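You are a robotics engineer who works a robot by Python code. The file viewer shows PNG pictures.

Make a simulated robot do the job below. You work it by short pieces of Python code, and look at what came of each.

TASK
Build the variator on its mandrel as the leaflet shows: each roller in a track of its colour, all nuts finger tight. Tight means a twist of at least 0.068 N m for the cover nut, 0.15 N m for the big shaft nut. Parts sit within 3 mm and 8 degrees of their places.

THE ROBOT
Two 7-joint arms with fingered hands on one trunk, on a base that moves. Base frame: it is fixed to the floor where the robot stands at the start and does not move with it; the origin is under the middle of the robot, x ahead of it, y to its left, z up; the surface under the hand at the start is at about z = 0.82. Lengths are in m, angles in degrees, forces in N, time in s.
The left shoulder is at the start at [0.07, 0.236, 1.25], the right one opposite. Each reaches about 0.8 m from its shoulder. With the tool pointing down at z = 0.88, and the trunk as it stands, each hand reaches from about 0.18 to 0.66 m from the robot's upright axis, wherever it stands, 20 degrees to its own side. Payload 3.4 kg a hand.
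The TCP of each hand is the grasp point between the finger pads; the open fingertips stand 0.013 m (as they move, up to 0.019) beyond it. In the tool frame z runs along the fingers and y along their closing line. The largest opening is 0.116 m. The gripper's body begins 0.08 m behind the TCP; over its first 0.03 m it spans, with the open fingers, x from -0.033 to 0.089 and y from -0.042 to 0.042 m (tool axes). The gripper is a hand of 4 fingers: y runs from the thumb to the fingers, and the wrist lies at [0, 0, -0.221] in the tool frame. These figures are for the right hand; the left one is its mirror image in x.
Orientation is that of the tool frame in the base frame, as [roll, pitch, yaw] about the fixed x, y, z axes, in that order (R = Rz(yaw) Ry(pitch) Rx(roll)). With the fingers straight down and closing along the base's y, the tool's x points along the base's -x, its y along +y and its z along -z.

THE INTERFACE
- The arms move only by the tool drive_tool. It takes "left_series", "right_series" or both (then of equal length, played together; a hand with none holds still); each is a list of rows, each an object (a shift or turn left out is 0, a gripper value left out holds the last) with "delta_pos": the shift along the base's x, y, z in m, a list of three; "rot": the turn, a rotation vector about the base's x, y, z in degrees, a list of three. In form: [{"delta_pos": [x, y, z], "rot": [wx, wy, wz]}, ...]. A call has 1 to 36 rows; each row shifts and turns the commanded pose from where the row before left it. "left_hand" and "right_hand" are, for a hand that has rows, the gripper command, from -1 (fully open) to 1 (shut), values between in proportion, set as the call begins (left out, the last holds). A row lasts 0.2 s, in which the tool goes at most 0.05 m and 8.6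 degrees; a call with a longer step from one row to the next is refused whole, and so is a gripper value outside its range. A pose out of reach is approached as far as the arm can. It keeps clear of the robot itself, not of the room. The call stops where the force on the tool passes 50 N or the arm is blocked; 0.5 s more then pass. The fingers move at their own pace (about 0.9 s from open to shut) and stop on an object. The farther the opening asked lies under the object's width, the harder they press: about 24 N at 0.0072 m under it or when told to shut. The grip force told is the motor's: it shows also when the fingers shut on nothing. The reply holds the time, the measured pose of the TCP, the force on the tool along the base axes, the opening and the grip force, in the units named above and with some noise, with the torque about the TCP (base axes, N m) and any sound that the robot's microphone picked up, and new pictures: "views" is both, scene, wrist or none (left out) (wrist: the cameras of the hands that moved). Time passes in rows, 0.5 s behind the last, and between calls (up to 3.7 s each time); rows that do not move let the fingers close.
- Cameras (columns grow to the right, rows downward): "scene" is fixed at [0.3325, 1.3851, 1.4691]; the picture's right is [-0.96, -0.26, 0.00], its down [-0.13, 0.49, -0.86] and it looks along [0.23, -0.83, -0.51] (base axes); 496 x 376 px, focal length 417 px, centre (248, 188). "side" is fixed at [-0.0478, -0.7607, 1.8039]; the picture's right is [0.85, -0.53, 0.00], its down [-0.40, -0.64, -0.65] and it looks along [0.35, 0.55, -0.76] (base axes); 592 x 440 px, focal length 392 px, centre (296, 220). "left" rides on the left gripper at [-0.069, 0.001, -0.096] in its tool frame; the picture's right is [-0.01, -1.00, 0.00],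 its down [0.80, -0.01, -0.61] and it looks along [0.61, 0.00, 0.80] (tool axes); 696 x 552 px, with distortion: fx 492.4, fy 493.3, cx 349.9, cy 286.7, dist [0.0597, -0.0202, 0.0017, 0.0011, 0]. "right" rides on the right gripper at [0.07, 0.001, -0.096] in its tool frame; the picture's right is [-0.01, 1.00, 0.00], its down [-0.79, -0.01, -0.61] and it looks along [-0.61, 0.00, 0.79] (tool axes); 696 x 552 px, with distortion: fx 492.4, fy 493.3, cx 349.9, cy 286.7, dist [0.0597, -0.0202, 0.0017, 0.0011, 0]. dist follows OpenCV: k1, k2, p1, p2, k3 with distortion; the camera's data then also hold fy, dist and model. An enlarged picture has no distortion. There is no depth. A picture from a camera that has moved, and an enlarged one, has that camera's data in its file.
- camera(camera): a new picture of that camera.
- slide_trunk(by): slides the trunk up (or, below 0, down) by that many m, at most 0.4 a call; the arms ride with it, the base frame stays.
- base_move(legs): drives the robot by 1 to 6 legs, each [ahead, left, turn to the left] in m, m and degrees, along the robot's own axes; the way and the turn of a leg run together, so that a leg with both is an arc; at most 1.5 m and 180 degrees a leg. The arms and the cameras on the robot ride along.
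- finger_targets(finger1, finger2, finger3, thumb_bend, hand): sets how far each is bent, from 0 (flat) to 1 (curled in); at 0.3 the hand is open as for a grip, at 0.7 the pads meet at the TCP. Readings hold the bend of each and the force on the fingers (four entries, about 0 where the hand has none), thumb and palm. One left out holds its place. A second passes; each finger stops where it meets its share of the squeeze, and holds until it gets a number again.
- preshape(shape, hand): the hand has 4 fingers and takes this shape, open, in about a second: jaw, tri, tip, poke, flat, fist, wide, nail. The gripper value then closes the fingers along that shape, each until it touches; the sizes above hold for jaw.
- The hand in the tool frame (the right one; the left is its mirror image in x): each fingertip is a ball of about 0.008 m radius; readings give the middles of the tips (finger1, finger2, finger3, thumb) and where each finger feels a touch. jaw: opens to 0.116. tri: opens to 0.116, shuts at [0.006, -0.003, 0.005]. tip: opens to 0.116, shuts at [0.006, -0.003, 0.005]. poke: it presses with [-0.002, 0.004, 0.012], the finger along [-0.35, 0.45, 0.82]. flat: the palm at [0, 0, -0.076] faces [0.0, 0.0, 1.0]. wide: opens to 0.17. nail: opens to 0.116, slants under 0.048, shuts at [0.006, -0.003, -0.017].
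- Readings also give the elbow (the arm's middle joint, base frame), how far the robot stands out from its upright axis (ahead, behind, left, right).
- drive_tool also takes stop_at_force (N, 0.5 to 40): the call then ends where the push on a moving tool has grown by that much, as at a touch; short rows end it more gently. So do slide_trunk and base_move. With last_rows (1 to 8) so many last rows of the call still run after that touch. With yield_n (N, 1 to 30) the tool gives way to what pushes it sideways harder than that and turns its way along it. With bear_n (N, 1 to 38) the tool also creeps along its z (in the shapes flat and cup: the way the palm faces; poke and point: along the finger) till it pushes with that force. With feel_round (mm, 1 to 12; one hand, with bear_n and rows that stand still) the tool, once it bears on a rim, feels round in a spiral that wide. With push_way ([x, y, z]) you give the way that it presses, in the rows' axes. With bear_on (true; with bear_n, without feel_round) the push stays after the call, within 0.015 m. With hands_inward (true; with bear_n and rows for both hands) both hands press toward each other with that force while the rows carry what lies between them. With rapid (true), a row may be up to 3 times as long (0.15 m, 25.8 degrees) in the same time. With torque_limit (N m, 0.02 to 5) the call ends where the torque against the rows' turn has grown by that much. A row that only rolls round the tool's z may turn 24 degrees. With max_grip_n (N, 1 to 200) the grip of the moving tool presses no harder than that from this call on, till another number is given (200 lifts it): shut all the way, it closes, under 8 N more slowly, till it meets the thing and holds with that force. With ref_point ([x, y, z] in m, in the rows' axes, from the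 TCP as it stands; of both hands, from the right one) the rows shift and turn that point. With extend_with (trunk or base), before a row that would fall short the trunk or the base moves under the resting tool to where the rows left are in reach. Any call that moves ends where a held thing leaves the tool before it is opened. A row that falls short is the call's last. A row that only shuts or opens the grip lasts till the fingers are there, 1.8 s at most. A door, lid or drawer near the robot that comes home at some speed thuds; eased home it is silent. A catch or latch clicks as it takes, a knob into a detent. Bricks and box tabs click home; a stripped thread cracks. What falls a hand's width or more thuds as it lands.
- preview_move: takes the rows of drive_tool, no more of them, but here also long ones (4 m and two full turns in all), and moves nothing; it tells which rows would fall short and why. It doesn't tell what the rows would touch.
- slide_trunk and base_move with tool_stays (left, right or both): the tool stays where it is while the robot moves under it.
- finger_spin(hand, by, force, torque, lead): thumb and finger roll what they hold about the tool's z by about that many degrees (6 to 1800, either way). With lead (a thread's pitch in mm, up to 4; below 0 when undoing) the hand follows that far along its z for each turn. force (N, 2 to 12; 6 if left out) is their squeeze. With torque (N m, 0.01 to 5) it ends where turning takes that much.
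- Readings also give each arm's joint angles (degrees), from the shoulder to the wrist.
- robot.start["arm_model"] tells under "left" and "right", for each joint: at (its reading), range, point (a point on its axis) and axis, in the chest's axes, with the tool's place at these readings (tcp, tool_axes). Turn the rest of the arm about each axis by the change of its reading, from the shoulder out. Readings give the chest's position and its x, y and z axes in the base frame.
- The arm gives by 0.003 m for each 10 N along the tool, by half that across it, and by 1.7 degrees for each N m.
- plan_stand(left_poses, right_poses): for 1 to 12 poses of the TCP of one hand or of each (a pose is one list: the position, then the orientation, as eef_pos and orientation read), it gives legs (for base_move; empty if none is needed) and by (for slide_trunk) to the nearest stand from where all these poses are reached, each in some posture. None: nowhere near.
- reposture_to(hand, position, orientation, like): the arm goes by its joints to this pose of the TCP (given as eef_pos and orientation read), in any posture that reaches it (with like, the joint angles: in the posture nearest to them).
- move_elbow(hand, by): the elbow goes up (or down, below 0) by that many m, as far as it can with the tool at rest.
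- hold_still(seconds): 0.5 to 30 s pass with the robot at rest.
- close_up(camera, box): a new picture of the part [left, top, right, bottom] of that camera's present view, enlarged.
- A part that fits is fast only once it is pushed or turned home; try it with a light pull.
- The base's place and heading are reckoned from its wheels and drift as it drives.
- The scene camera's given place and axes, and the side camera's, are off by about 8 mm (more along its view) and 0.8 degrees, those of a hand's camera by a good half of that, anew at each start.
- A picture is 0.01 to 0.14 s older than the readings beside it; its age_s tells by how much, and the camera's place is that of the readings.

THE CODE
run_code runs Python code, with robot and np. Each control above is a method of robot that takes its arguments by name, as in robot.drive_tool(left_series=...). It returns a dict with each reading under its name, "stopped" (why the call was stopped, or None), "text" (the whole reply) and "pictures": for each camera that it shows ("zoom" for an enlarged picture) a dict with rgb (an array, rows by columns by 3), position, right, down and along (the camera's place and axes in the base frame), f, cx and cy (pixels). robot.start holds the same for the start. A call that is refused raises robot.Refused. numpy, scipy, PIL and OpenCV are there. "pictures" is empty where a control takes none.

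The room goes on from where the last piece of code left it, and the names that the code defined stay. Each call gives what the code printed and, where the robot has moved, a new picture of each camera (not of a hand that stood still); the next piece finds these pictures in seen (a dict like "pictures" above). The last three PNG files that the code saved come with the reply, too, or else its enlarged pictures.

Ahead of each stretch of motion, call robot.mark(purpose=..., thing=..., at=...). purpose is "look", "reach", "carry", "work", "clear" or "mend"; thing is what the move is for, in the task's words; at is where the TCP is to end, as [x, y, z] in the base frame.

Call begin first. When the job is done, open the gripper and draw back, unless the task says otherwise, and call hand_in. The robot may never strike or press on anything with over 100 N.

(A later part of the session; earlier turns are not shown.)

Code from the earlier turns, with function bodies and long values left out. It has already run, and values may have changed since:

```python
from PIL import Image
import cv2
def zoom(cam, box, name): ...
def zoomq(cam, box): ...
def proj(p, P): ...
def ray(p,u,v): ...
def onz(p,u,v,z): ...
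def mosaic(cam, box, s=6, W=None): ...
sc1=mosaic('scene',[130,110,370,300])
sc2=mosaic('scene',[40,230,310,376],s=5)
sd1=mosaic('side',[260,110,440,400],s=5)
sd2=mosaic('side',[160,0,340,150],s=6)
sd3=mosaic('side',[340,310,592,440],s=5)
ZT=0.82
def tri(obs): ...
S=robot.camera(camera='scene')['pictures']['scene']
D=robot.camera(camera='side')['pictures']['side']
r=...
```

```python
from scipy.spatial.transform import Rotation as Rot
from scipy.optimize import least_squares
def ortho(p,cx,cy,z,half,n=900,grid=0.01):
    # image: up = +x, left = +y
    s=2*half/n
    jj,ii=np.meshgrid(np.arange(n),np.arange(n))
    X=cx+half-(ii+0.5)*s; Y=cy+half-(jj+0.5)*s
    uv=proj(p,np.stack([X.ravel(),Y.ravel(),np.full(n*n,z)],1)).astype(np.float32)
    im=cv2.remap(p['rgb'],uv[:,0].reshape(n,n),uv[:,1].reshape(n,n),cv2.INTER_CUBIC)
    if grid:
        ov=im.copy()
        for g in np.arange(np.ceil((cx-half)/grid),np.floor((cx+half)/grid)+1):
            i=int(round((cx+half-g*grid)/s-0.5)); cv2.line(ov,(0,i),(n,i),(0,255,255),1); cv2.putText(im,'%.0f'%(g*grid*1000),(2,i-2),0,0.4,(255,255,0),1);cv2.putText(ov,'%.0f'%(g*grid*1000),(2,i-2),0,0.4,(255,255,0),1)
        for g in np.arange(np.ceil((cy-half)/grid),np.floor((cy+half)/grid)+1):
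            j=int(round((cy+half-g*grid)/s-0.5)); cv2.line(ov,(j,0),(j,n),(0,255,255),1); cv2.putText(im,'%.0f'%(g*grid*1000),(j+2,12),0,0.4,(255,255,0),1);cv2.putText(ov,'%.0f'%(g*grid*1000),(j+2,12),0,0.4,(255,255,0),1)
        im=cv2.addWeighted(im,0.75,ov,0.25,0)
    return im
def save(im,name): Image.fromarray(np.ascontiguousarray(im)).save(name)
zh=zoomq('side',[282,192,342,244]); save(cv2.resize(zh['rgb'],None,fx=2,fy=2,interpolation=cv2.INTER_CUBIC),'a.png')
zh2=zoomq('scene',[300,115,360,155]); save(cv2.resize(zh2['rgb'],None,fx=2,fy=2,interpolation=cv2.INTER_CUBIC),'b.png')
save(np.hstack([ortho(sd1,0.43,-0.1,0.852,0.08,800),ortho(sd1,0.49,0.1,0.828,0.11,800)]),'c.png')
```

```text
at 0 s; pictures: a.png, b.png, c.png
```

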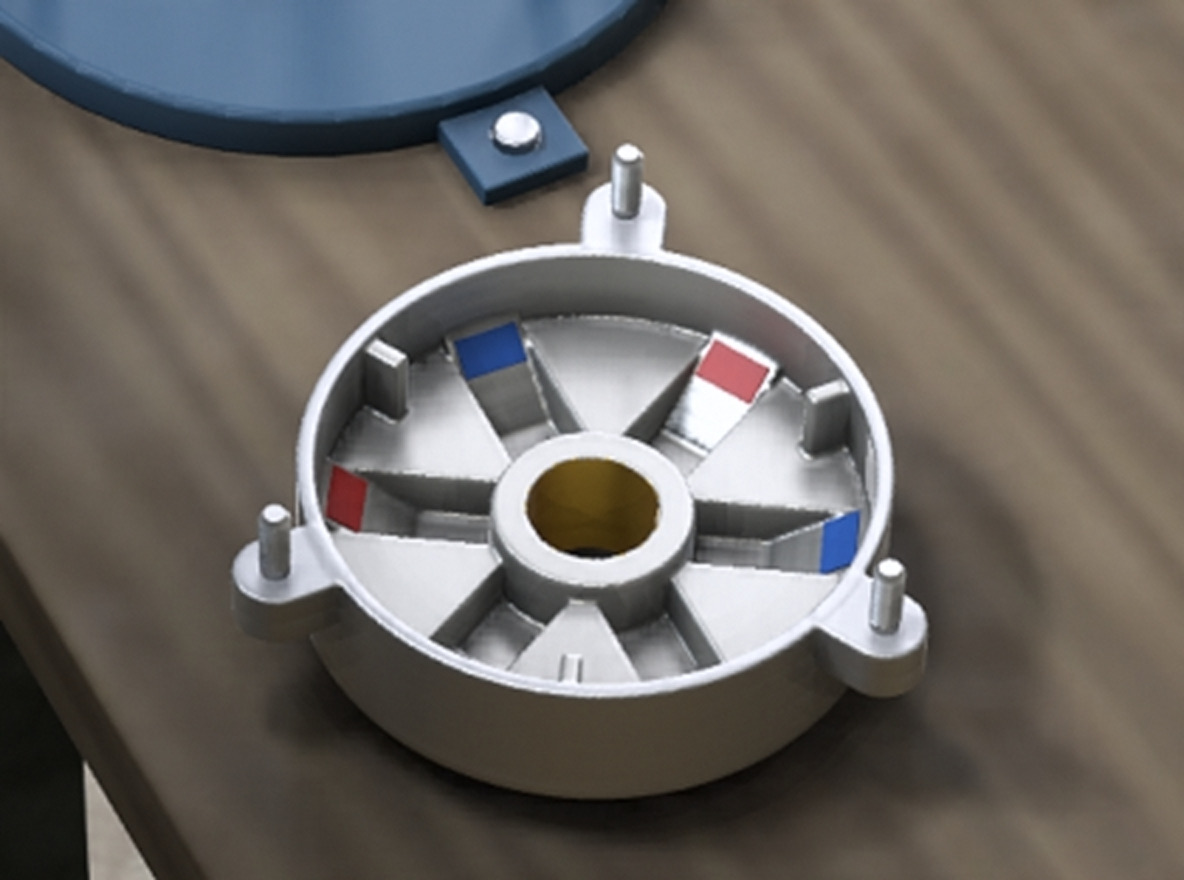

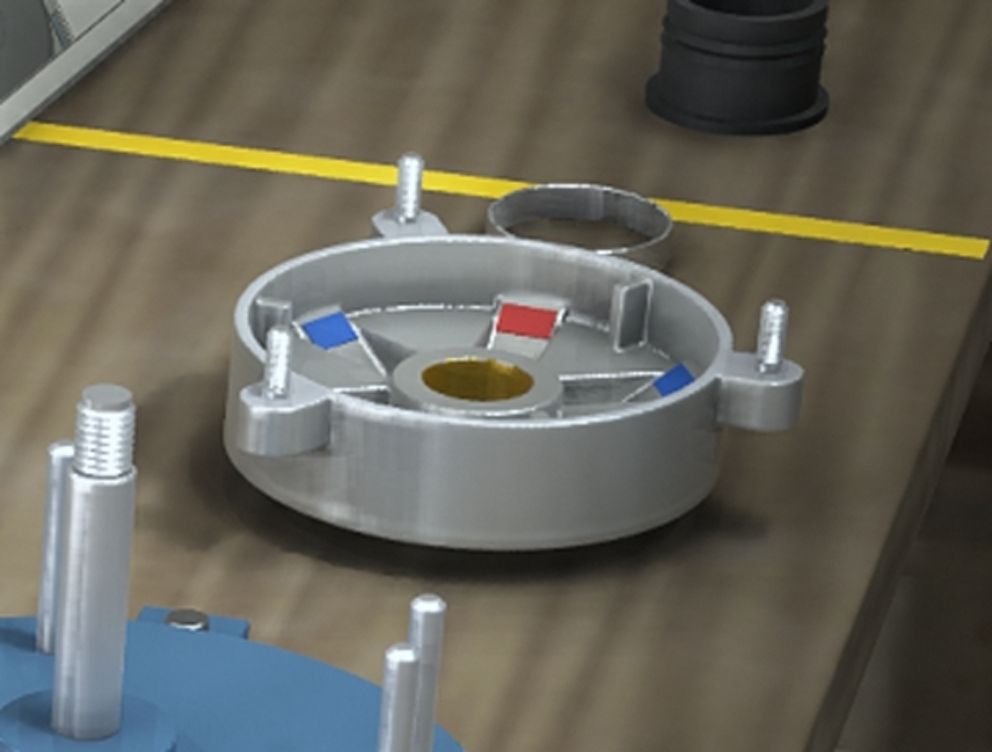

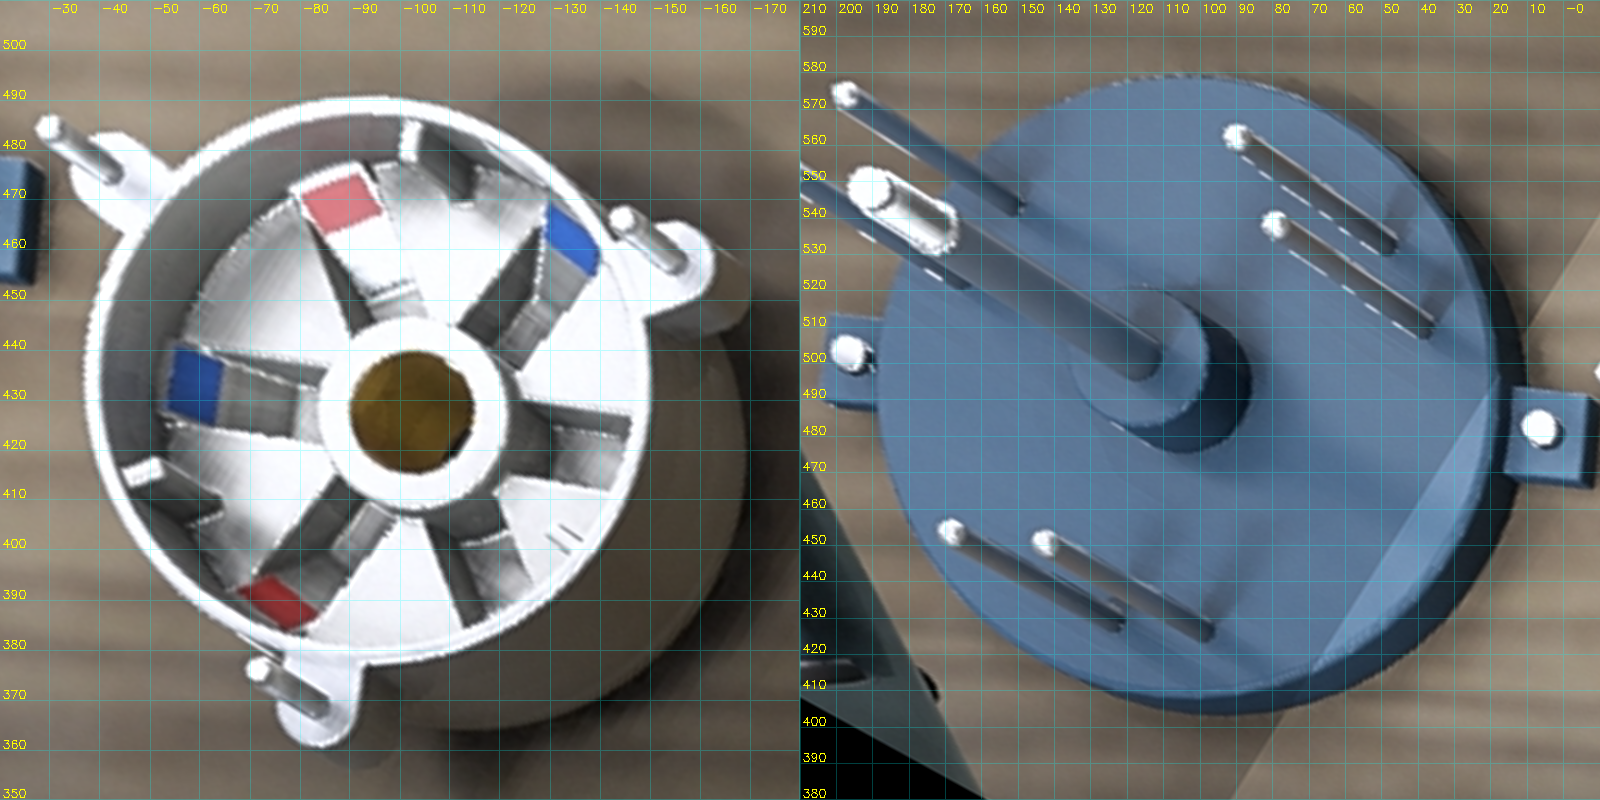

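```python
robot.mark(purpose="reach",thing="sleeve",at=[0.758,0.561,0.85])
za=zoomq('scene',[320,25,400,110])
r=robot.preshape(shape='tip',hand='left')
print(r['text'])
zb=zoomq('scene',[320,25,400,110])
zc=zoomq('side',[180,30,250,100])
save(np.hstack([za['rgb'],zb['rgb']]),'a.png'); save(zc['rgb'],'b.png')
```

```text
t: 0.9
left_eef_pos: [0.3347, 0.3366, 1.1602]
left_orientation: [-179.8, -0.1, 180.0]
left_contact_force: [-0.2, -0.5, -0.6]
left_moment: [-0.03, 0.01, -0.01]
left_width: 0.1158
left_gripper_force: 0.0
left_shape: tip
left_bend: [0.3, 0.3, 0.3, 0.3]
left_finger forces: [0.0, 0.0, 0.1, 0.1, 0.0, 0.1]
left_fingertips: [[-0.0188, 0.0658, 0.0047], [0.0193, 0.0662, 0.0054], [0.0192, -0.0653, 0.0057], [-0.0193, -0.0661, 0.0052]]
left_joint angles: [54.6, 84.0, -25.5, 127.1, -74.2, 115.1, -45.4]
left_elbow: [0.1157, 0.5085, 1.2477]
right_eef_pos: [0.5431, -0.0021, 1.1992]
right_orientation: [-179.9, -0.1, 180.0]
right_contact_force: [-0.3, 0.3, -0.2]
right_moment: [-0.01, 0.01, -0.02]
right_width: 0.1157
right_gripper_force: 0.0
right_shape: jaw
right_bend: [0.3, 0.3, 0.3, 0.3]
right_finger forces: [0.0, 0.1, 0.1, 0.0, 0.1, 0.1]
right_fingertips: [[0.0195, 0.0659, 0.005], [-0.0192, 0.0653, 0.0054], [-0.0187, -0.0664, 0.0046], [0.0191, -0.0665, 0.0052]]
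right_joint angles: [118.7, -1.4, -108.6, 47.4, -56.5, 96.4, 135.9]
right_elbow: [0.3132, -0.2025, 1.3731]
trunk travel left (down, up): [-0.756, 0.184]
robot x, y, heading: [-0.0012, 0.0008, -0.2]
stands out: [0.593, 0.263, 0.577, 0.293]
chest position: [0.0033, 0.0012, 1.2494]
chest axes: [[1.0, 0.0, -0.0025], [0.0, 1.0, -0.0015], [0.0025, 0.0015, 1.0]]
at 1 s; pictures: scene, side, a.png, b.png
```

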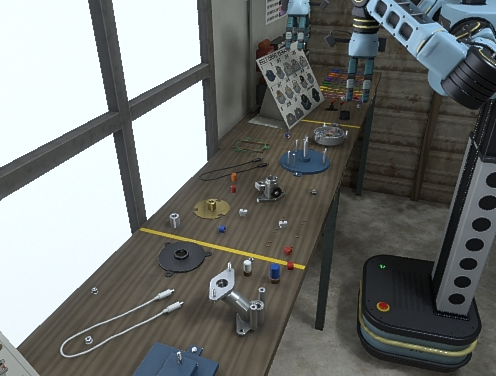

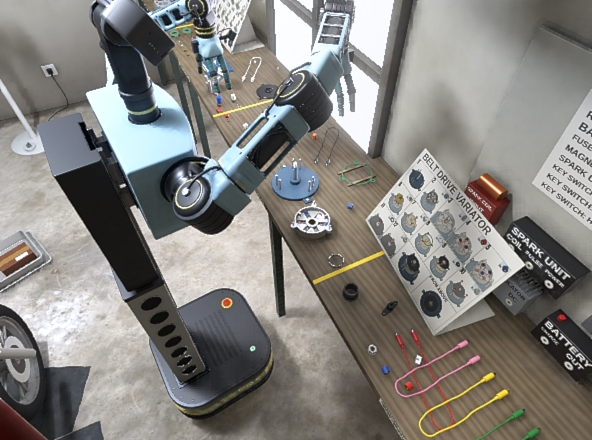

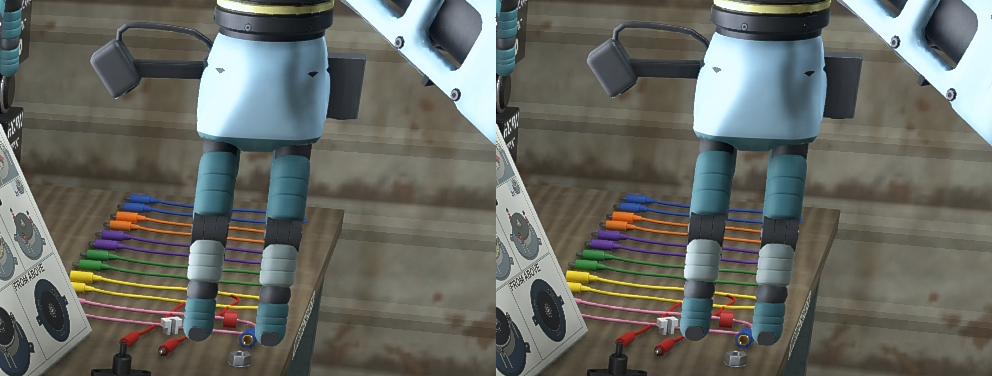

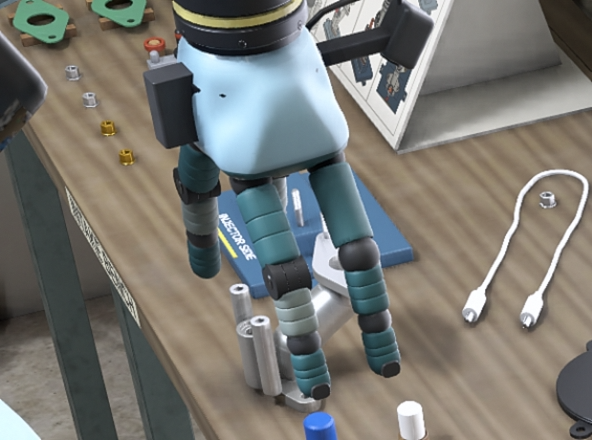

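```python
AM=robot.start['arm_model']
ST=dict(r)   # last readings
def upd(r):
    ST.update({k:v for k,v in r.items() if k!='pictures'}); return r
def Rpsi(hand,psi,tilt=0):
    # tool down, camera looks toward heading psi; tilt>0: fingertips lean toward the look direction
    yaw=psi+(180 if hand=='right' else 0)
    R=Rot.from_euler('xyz',[180,0,yaw],degrees=True)
    a=np.radians(psi)
    return Rot.from_rotvec(np.radians(tilt)*np.array([np.sin(a),-np.cos(a),0]))*R
def pose(hand):
    return np.array(ST[hand+'_eef_pos'],float),Rot.from_euler('xyz',ST[hand+'_orientation'],degrees=True)
def psi_of(hand,R=None):
    R=R if R is not None else pose(hand)[1]
    x=R.as_matrix()[:,0]*(1 if hand=='left' else -1)
    return np.degrees(np.arctan2(x[1],x[0]))
def fk(hand,q):
    m=AM[hand]; R=np.eye(3); t=np.zeros(3); pts=[]
    for i in range(7):
        ax=np.array(m['axis'][i]); ax=ax/np.linalg.norm(ax); p=np.array(m['point'][i])
        pts.append(R@p+t)
        Ri=Rot.from_rotvec(ax*np.radians(q[i]-m['at'][i])).as_matrix()
        t=t+R@(p-Ri@p); R=R@Ri
    return R@np.array(m['tcp'])+t, R@np.array(m['tool_axes']).T, pts
def ik(hand,P,R,stand,zc,tries=6,q0=None):
    x,y,h=stand; Rb=Rot.from_euler('z',h,degrees=True)
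    Pc=Rb.inv().apply(np.array(P)-[x,y,zc])-[0.004,0,0]; Rc=(Rb.inv()*R).as_matrix()
    rg=np.array(AM[hand]['range']); best=None; rs=np.random.RandomState(0)
    for k in range(tries):
        q=np.array(q0,float) if (q0 is not None and k==0) else np.array([60,45,-50,70,-60,80,0])+rs.randn(7)*[20,20,30,20,30,15,90]
        q=np.clip(q,rg[:,0]+4,rg[:,1]-4)
        def f(q):
            p,Rm,pts=fk(hand,q)
            mid=(q-rg.mean(1))/(rg[:,1]-rg[:,0])*2
            return np.r_[(p-Pc)*1000,Rot.from_matrix(Rm@Rc.T).as_rotvec()*200,mid**3*0.3]
        s=least_squares(f,q,bounds=(rg[:,0]+3,rg[:,1]-3),max_nfev=60)
        e=np.linalg.norm(s.fun[:6])
        if best is None or s.cost<best[0]: best=(s.cost,e,s.x)
        if e<0.3: break
    return best[1],best[2]
m=AM['right'];P=np.array(m['point']);print(np.linalg.norm(P[3]-P[1]),np.linalg.norm(P[5]-P[3]))
parts=dict(sleeve=(.758,.561,.85),plate=(.689,.464,.84),sl1=(.594,.472,.835),sl2=(.478,.497,.835),blue2=(.626,.56,.835),red1=(.446,.602,.835),red2=(.431,.654,.835),washer=(.4235,.308,.835),cover=(.687,.683,.83),nut1=(.5235,.653,.83),nut2=(.822,.837,.83),nut3=(.76,.953,.83),gasket=(.708,.019,.83),bignut=(.331,-.525,.83),blue3=(.326,-.583,.835),red3=(.348,-.642,.835),sl3=(.411,-.607,.835),blue1=(.5815,-.099,.835),housing=(.426,-.098,.85),mandrel=(.486,.1,.87),mandrel_hi=(.486,.1,.98))
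for nm,stand in [('S',(0.09,0.25,-20)),('M',(0.055,0.04,-18)),('L',(0.19,0.41,-28))]:
    print(nm)
    for hand in ['left','right']:
        out=[]
        for n,P in parts.items():
            Rb=Rot.from_euler('z',stand[2],degrees=True); sh=Rb.apply([0.07,0.236 if hand=='left' else -0.236,0])[:2]+stand[:2]
            d=np.linalg.norm(np.array(P[:2])-sh)
            if d>0.6: continue
            e,q=ik(hand,P,Rpsi(hand,stand[2]+(-60 if hand=='left' else 60)),stand,1.17,tries=3)
            out.append('%s:%.2f%s'%(n,d,'' if e<0.5 else '(X%.0f)'%e))
        print(' ',hand,out)
```

```text
0.2750080180649284 0.30490421446742916
S
  left ['sleeve:0.53', 'plate:0.45', 'sl1:0.36', 'sl2:0.25', 'blue2:0.41', 'red1:0.26', 'red2:0.28', 'washer:0.23', 'cover:0.51', 'nut1:0.35', 'housing:0.58(X31)', 'mandrel:0.43', 'mandrel_hi:0.43']
  right ['washer:0.46', 'bignut:0.59(X12)', 'blue1:0.52', 'housing:0.37', 'mandrel:0.42', 'mandrel_hi:0.42']
M
  left ['plate:0.54', 'sl1:0.46', 'sl2:0.38', 'blue2:0.54', 'red1:0.44', 'red2:0.47', 'washer:0.24', 'nut1:0.53', 'gasket:0.56', 'blue1:0.52', 'housing:0.41', 'mandrel:0.32', 'mandrel_hi:0.32']
  right ['bignut:0.43', 'blue3:0.47', 'red3:0.53', 'sl3:0.54', 'blue1:0.54', 'housing:0.39', 'mandrel:0.53(X9)', 'mandrel_hi:0.53(X8)']
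L
  left ['sleeve:0.40', 'plate:0.35', 'sl1:0.26', 'sl2:0.15(X47)', 'blue2:0.26', 'red1:0.09(X80)', 'red2:0.10(X73)', 'washer:0.28', 'cover:0.34', 'nut1:0.17(X26)', 'nut2:0.52', 'nut3:0.54', 'mandrel:0.50', 'mandrel_hi:0.50']
  right ['sl1:0.55(X39)', 'sl2:0.47(X21)', 'red1:0.53(X80)', 'red2:0.57(X108)', 'washer:0.31', 'gasket:0.59(X12)', 'blue1:0.52', 'housing:0.39', 'mandrel:0.35', 'mandrel_hi:0.35']
at 1 s; pictures: none, as the robot has not moved
```

```python
sdb=mosaic('side',[140,270,300,430],s=4)
scb=mosaic('scene',[300,240,496,376],s=4)
save(np.hstack([ortho(sdb,0.1,0,0.0,0.36,800,0.05),ortho(scb,0.1,0,0.0,0.36,800,0.05)]),'a.png')
Lc=robot.camera(camera='left')['pictures']['left']
save(np.hstack([ortho(sdb,0.1,0,0.13,0.36,800,0.05),ortho(Lc,0.1,0,0.13,0.36,800,0.05)]),'b.png')
```

```text
at 1 s; pictures: a.png, b.png
```

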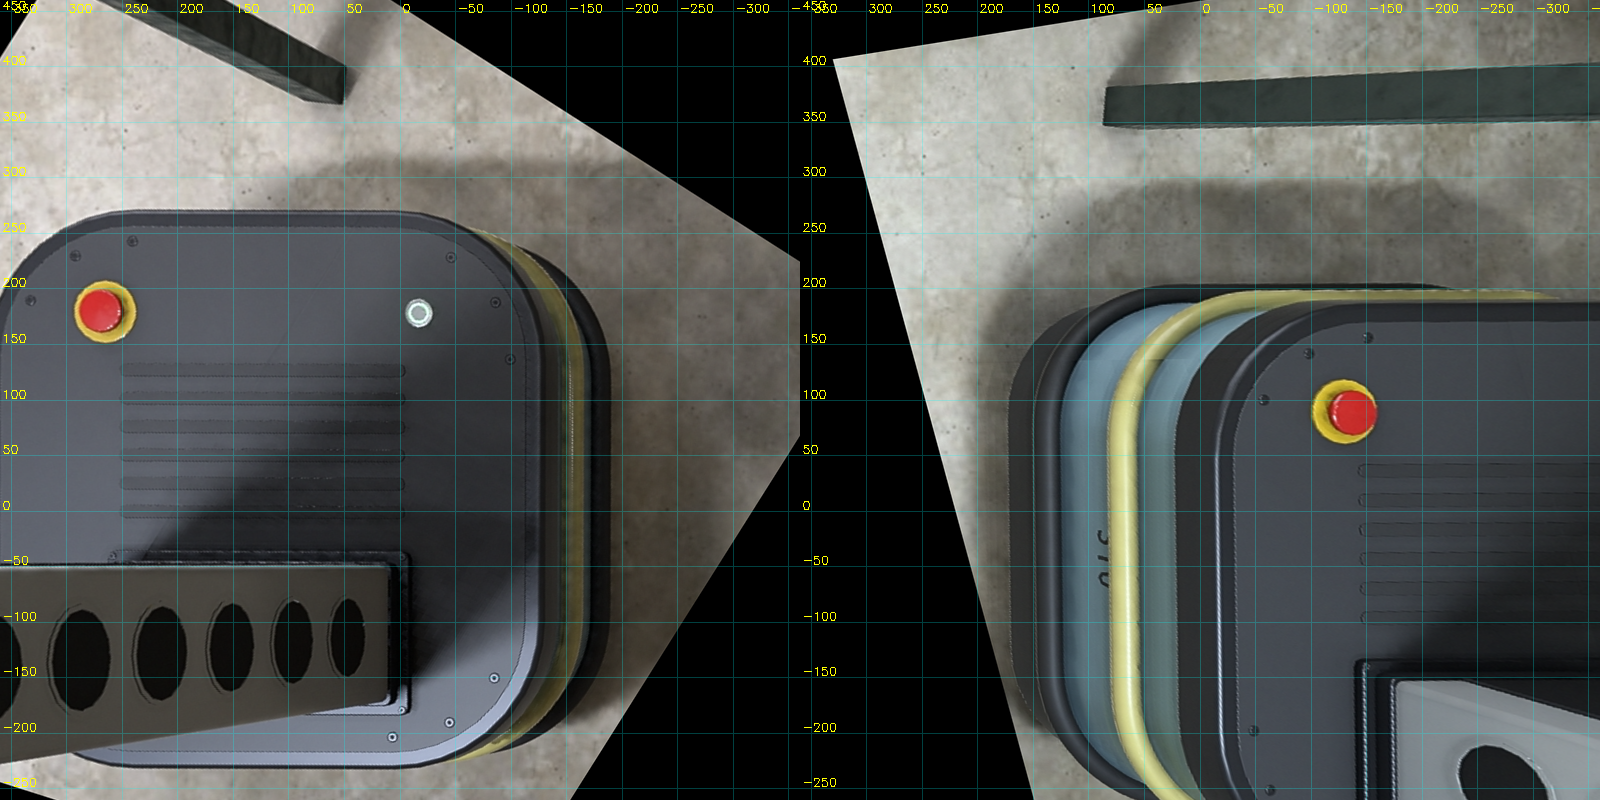

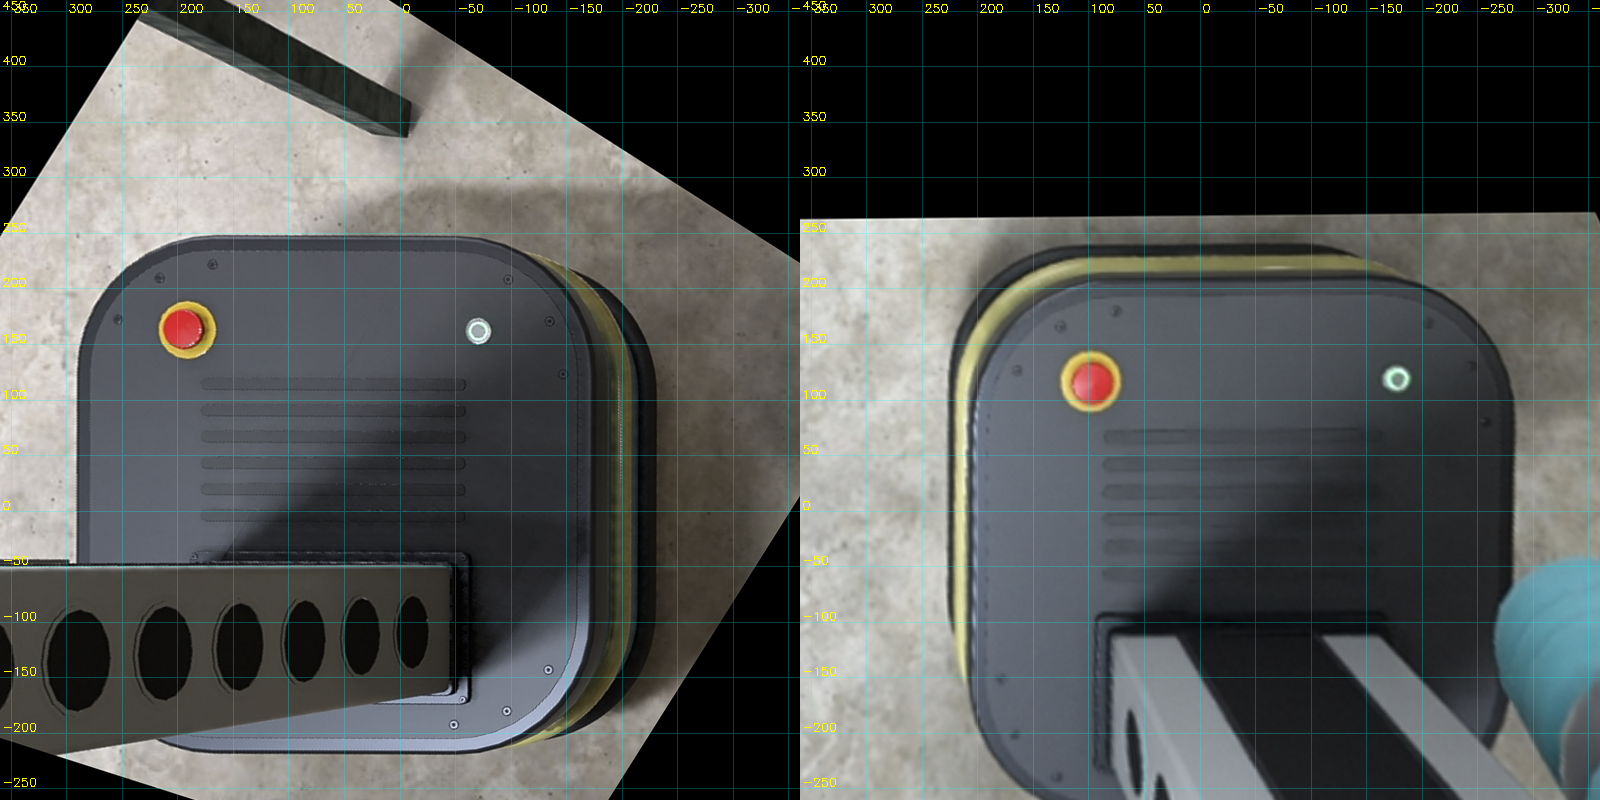

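```python
V={}
V['r0']=mosaic('right',[0,0,696,552],s=2); V['r0']['cam']='right'; V['r0']['stand']=0; V['r0']['st']=dict(ST)
V['l0']=mosaic('left',[0,0,696,552],s=2); V['l0']['cam']='left'; V['l0']['stand']=0; V['l0']['st']=dict(ST)
def leg_to(x,y,h):
    x0,y0,h0=ST['robot x, y, heading']; dh=h-h0
    d=Rot.from_euler('z',-(h0+dh/2),degrees=True).apply([x-x0,y-y0,0])
    a=np.radians(dh/2); k=1 if abs(a)<1e-6 else a/np.sin(a)
    return [round(float(d[0]*k),4),round(float(d[1]*k),4),round(float(dh),2)]
def brief(r,hands=('left','right')):
    if r.get('stopped'): print('STOPPED:',r['stopped'])
    for h in hands:
        print(h,r[h+'_eef_pos'],r[h+'_orientation'],'psi %.1f'%psi_of(h,Rot.from_euler('xyz',r[h+'_orientation'],degrees=True)),'F',r[h+'_contact_force'],'M',r[h+'_moment'],'w',r[h+'_width'],'gf',r[h+'_gripper_force'],'q',r[h+'_joint angles'])
    known=('t:','left_','right_','trunk travel','robot x','stands out','chest')
    for l in r['text'].split('\n'):
        if not l.startswith(known) or 'touch' in l: print('  >',l)
robot.mark(purpose="reach",thing="housing",at=[0.426,-0.098,0.85])
leg=leg_to(0.10,0.24,-20); print(leg)
r=upd(robot.base_move(legs=[leg])); print(r['text'])
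```

```text
[0.058, 0.2545, -19.8]
t: 2.8
left_eef_pos: [0.5301, 0.4544, 1.1597]
left_orientation: [-179.7, -0.2, 160.3]
left_contact_force: [0.9, -0.1, 0.1]
left_moment: [-0.03, 0.01, 0.01]
left_width: 0.1158
left_gripper_force: 0.0
left_shape: tip
left_bend: [0.3, 0.3, 0.3, 0.3]
left_finger forces: [0.0, 0.0, 0.0, 0.1, 0.0, 0.0]
left_fingertips: [[-0.0188, 0.0658, 0.0047], [0.0193, 0.0662, 0.0054], [0.0192, -0.0653, 0.0057], [-0.0193, -0.0661, 0.0052]]
left_joint angles: [54.9, 83.5, -25.5, 127.4, -74.2, 115.5, -44.7]
left_elbow: [0.3874, 0.6828, 1.2481]
right_eef_pos: [0.613, 0.0629, 1.1988]
right_orientation: [-179.8, -0.1, 160.2]
right_contact_force: [0.7, 1.0, 0.1]
right_moment: [-0.04, 0.02, 0.02]
right_width: 0.1157
right_gripper_force: 0.1
right_shape: jaw
right_bend: [0.3, 0.3, 0.3, 0.3]
right_finger forces: [0.1, 0.1, 0.0, 0.0, 0.1, 0.1]
right_fingertips: [[0.0195, 0.0659, 0.005], [-0.0192, 0.0653, 0.0054], [-0.0187, -0.0664, 0.0046], [0.0191, -0.0665, 0.0052]]
right_joint angles: [118.9, -0.7, -108.5, 48.3, -56.5, 96.2, 136.0]
right_elbow: [0.3247, -0.0504, 1.3722]
trunk travel left (down, up): [-0.756, 0.184]
robot x, y, heading: [0.1016, 0.2492, -19.8]
stands out: [0.594, 0.263, 0.581, 0.29]
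chest position: [0.107, 0.2528, 1.2497]
chest axes: [[0.9409, -0.3386, -0.0038], [0.3385, 0.9409, -0.0045], [0.0051, 0.0029, 1.0]]
at 3 s; pictures: scene, right, left, side, 098_zoom.png, 099_zoom.png, 100_zoom.png
```

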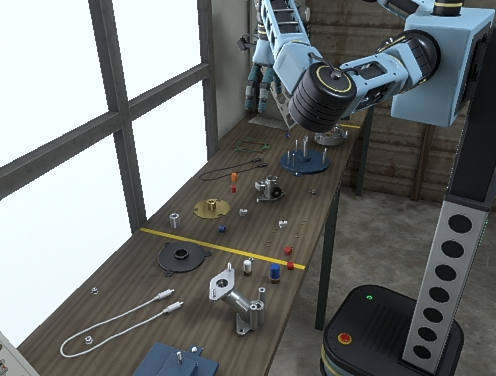

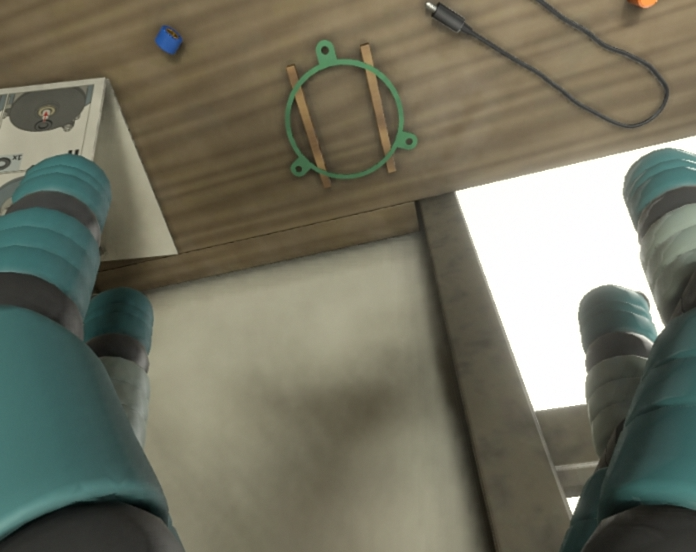

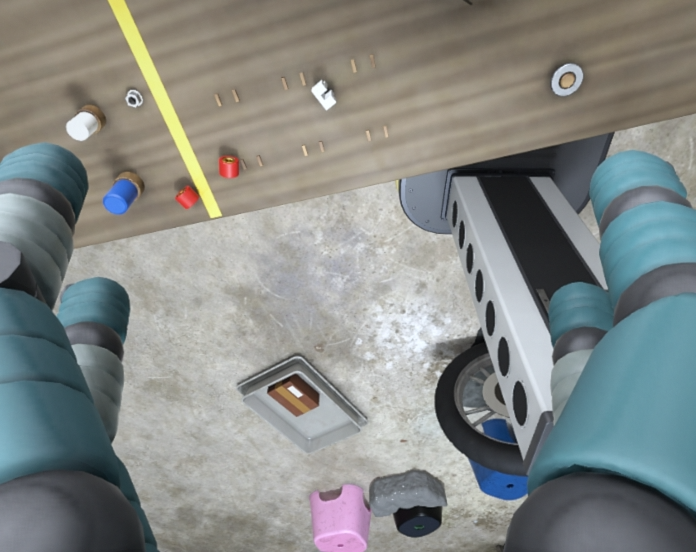

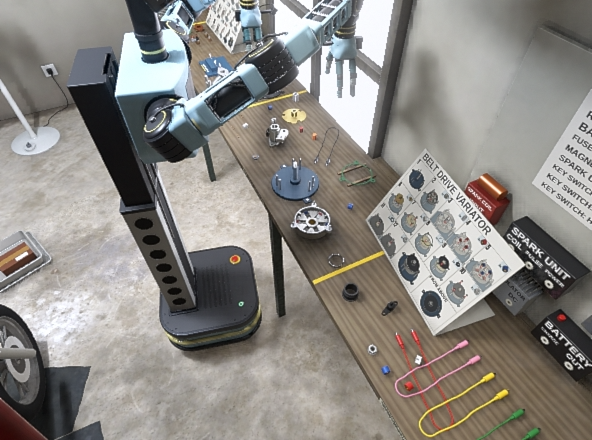

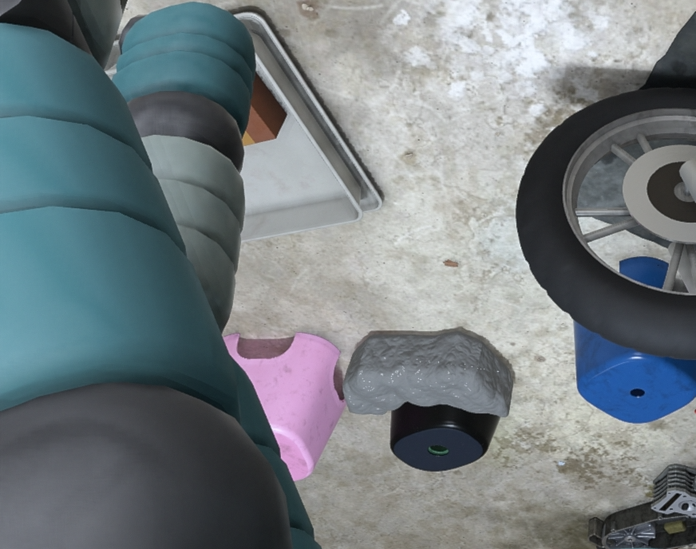

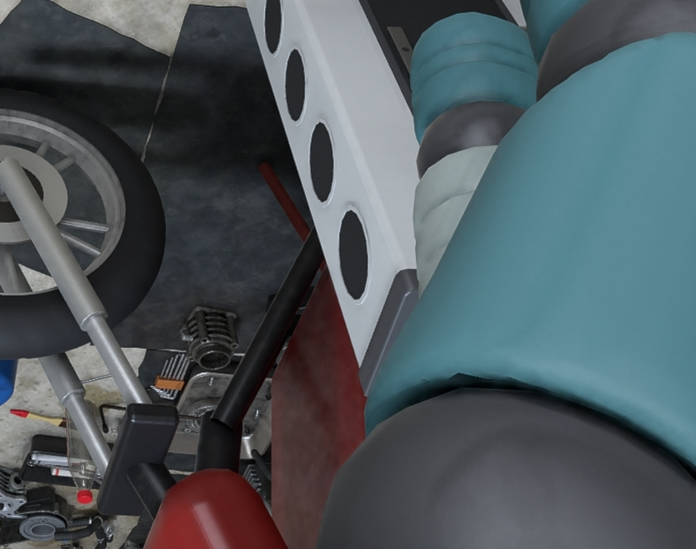

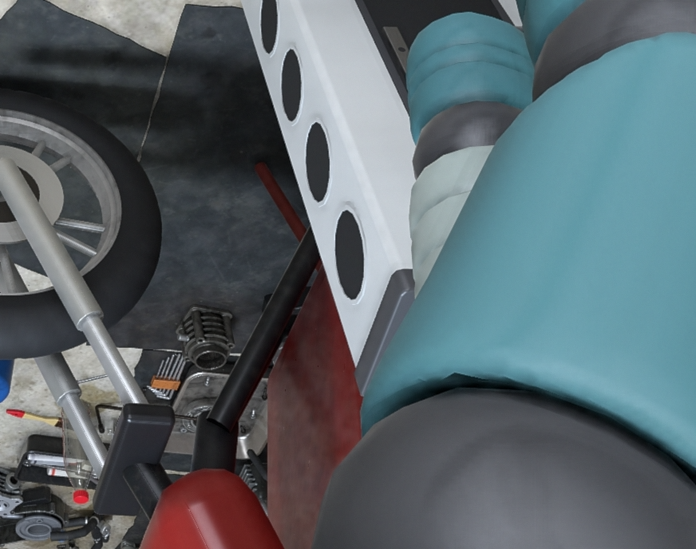

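```python
STAND=1
def snap(name,cam,box=None,s=2):
    box=box or [0,0,696,552]
    v=mosaic(cam,box,s=s); v['cam']=cam; v['stand']=STAND; v['st']=dict(ST); V[name]=v; return v
snap('r1','right',[0,0,696,276]); snap('l1','left',[0,0,696,276])
from scipy.interpolate import PchipInterpolator
def plan(hand,wps,v=0.04,w=8.0,n=None,ease=True,start=None):
    """wps: list of (pos, rot) ; rot: Rotation, or None (keep), or ('d',deg about z from previous). Smooth path through them."""
    p0,R0=start if start is not None else pose(hand)
    Ps=[p0];Rs=[R0];RV=[]
    for p,R in wps:
        Ps.append(np.array(p,float) if p is not None else Ps[-1])
        if R is None: rv=np.zeros(3); Rn=Rs[-1]; dz=0
        elif isinstance(R,tuple):  # (Rotation, explicit turn about z in deg)
            Rn,dz=R; rv=((Rot.from_euler('z',dz,degrees=True)*Rs[-1]).inv()*Rn).as_rotvec()
        else:
            Rn=R; dz=(psi_of(hand,Rn)-psi_of(hand,Rs[-1])+180)%360-180; rv=((Rot.from_euler('z',dz,degrees=True)*Rs[-1]).inv()*Rn).as_rotvec()
        RV.append((dz,rv)); Rs.append(Rn)
    seg=[max(np.linalg.norm(Ps[i+1]-Ps[i])/v,np.hypot(RV[i][0],np.degrees(np.linalg.norm(RV[i][1])))/w,1e-3) for i in range(len(RV))]
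    s=np.r_[0,np.cumsum(seg)]
    f=PchipInterpolator(s,np.array(Ps)) if len(Ps)>2 else (lambda t:Ps[0]+np.outer(t/s[-1],Ps[1]-Ps[0]))
    N=n or max(1,int(np.ceil(s[-1]+(1.0 if ease and s[-1]>2 else 0))))
    while True:
        wt=np.ones(N)
        if ease and N>=4: wt[0]=wt[-1]=0.5
        t=np.r_[0,np.cumsum(wt)]/wt.sum()*s[-1]
        P=f(t); RR=[]
        for tt in t:
            i=min(np.searchsorted(s,tt,side='right')-1,len(RV)-1); a=(tt-s[i])/seg[i]
            RR.append(Rot.from_euler('z',RV[i][0]*a,degrees=True)*Rs[i]*Rot.from_rotvec(RV[i][1]*a))
        rows=[dict(delta_pos=[round(float(x),5) for x in P[i+1]-P[i]],rot=[round(float(x),3) for x in np.degrees((RR[i+1]*RR[i].inv()).as_rotvec())]) for i in range(N)]
        if max(np.linalg.norm(x['delta_pos']) for x in rows)<0.0495 and max(np.linalg.norm(x['rot']) for x in rows)<8.55: return rows
        N+=1
ZERO=dict(delta_pos=[0,0,0],rot=[0,0,0])
def gcmd(wd): return float(np.clip(1-2*wd/0.116,-1,1))
def both(lw,rw,**k):
    a=plan('left',lw,**k); b=plan('right',rw,**k); n=max(len(a),len(b))
    return plan('left',lw,n=n,**k),plan('right',rw,n=n,**k)
a,b=both([((0.70,0.535,0.99),(Rpsi('left',-15),185))],[((0.49,-0.035,1.05),Rpsi('right',70))])
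print(len(a),len(b))
print(robot.preview_move(left_series=a,right_series=b)['text'])
```

```text
25 25
every row is in reach
left fingertips at the last pose, as now bent (base frame): [[0.663, 0.475, 0.986], [0.7, 0.466, 0.986], [0.734, 0.593, 0.985], [0.697, 0.603, 0.985]]
right fingertips at the last pose, as now bent (base frame): [[0.418, -0.031, 1.046], [0.431, 0.004, 1.046], [0.555, -0.041, 1.046], [0.542, -0.076, 1.046]]
at 3 s; pictures: scene, side, 114_zoom.png, 115_zoom.png, 116_zoom.png
```

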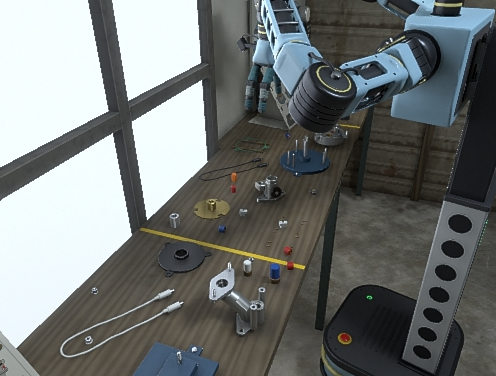

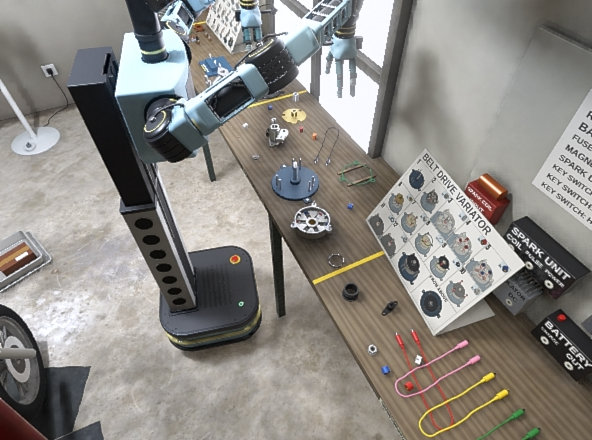

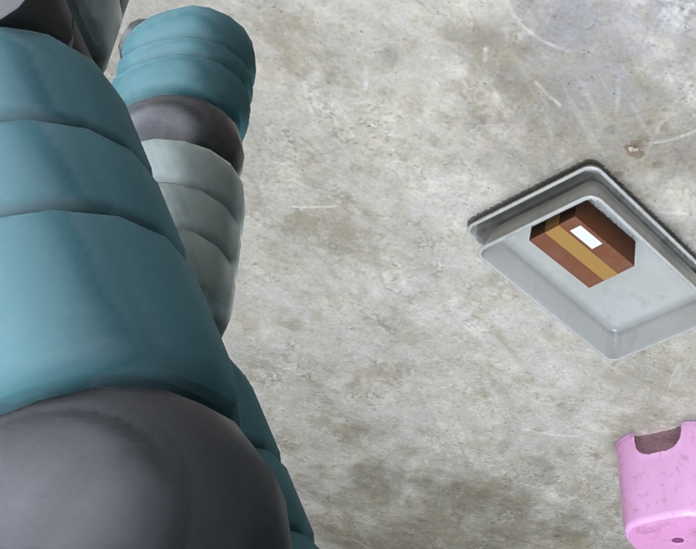

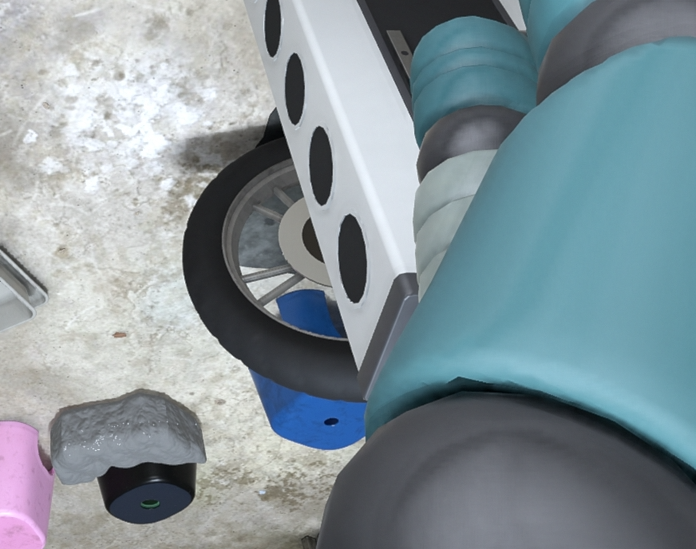

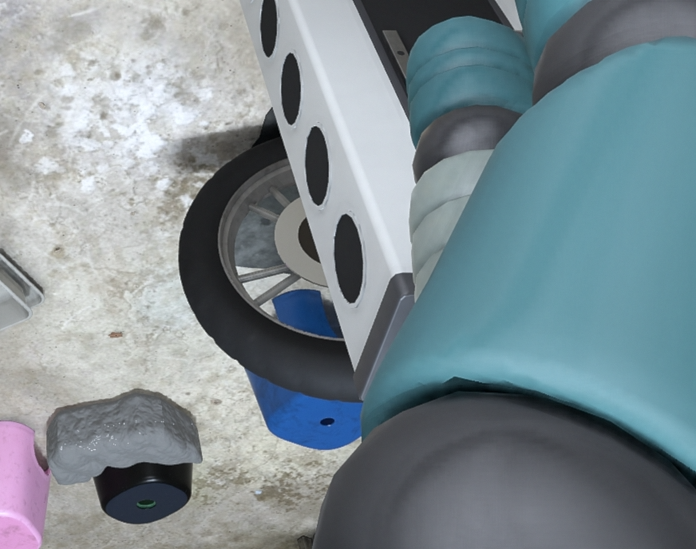

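```python
robot.mark(purpose="reach",thing="housing",at=[0.49,-0.035,1.05])
r=upd(robot.drive_tool(left_series=a,right_series=b,left_hand=gcmd(0.05))); brief(r); print(r['left_fingertips'],r['left_bend'],r['chest position'])
snap('r2','right',[0,0,696,414]); snap('l2','left',[0,0,696,414])
save(V['r2']['rgb'],'a.png'); save(V['l2']['rgb'],'b.png')
```

```text
left [0.6988, 0.5342, 0.9911] [179.6, 0.2, -15.2] psi -15.2 F [0.0, -0.5, -0.1] M [0.01, 0.0, -0.01] w 0.0497 gf 0.0 q [43.0, 70.3, -36.9, 86.4, -104.4, 96.6, 102.8]
right [0.4871, -0.0367, 1.0507] [-180.0, 0.0, -110.2] psi 69.8 F [0.1, -0.1, -0.2] M [0.01, 0.01, -0.01] w 0.1157 gf 0.1 q [111.0, 39.4, -110.5, 104.6, -76.0, 79.5, 61.4]
  > left joints allow a turn about the tool's z of: [270.0, -70.0]
  > right joints allow a turn about the tool's z of: [110.0, -230.0]
[[-0.0183, 0.0323, 0.0045], [0.0186, 0.0331, 0.0051], [0.019, -0.0333, 0.0049], [-0.0189, -0.0333, 0.0038]] [0.53, 0.53, 0.53, 0.52] [0.1042, 0.2489, 1.2493]
at 9 s; pictures: scene, right, left, side, a.png, b.png
```

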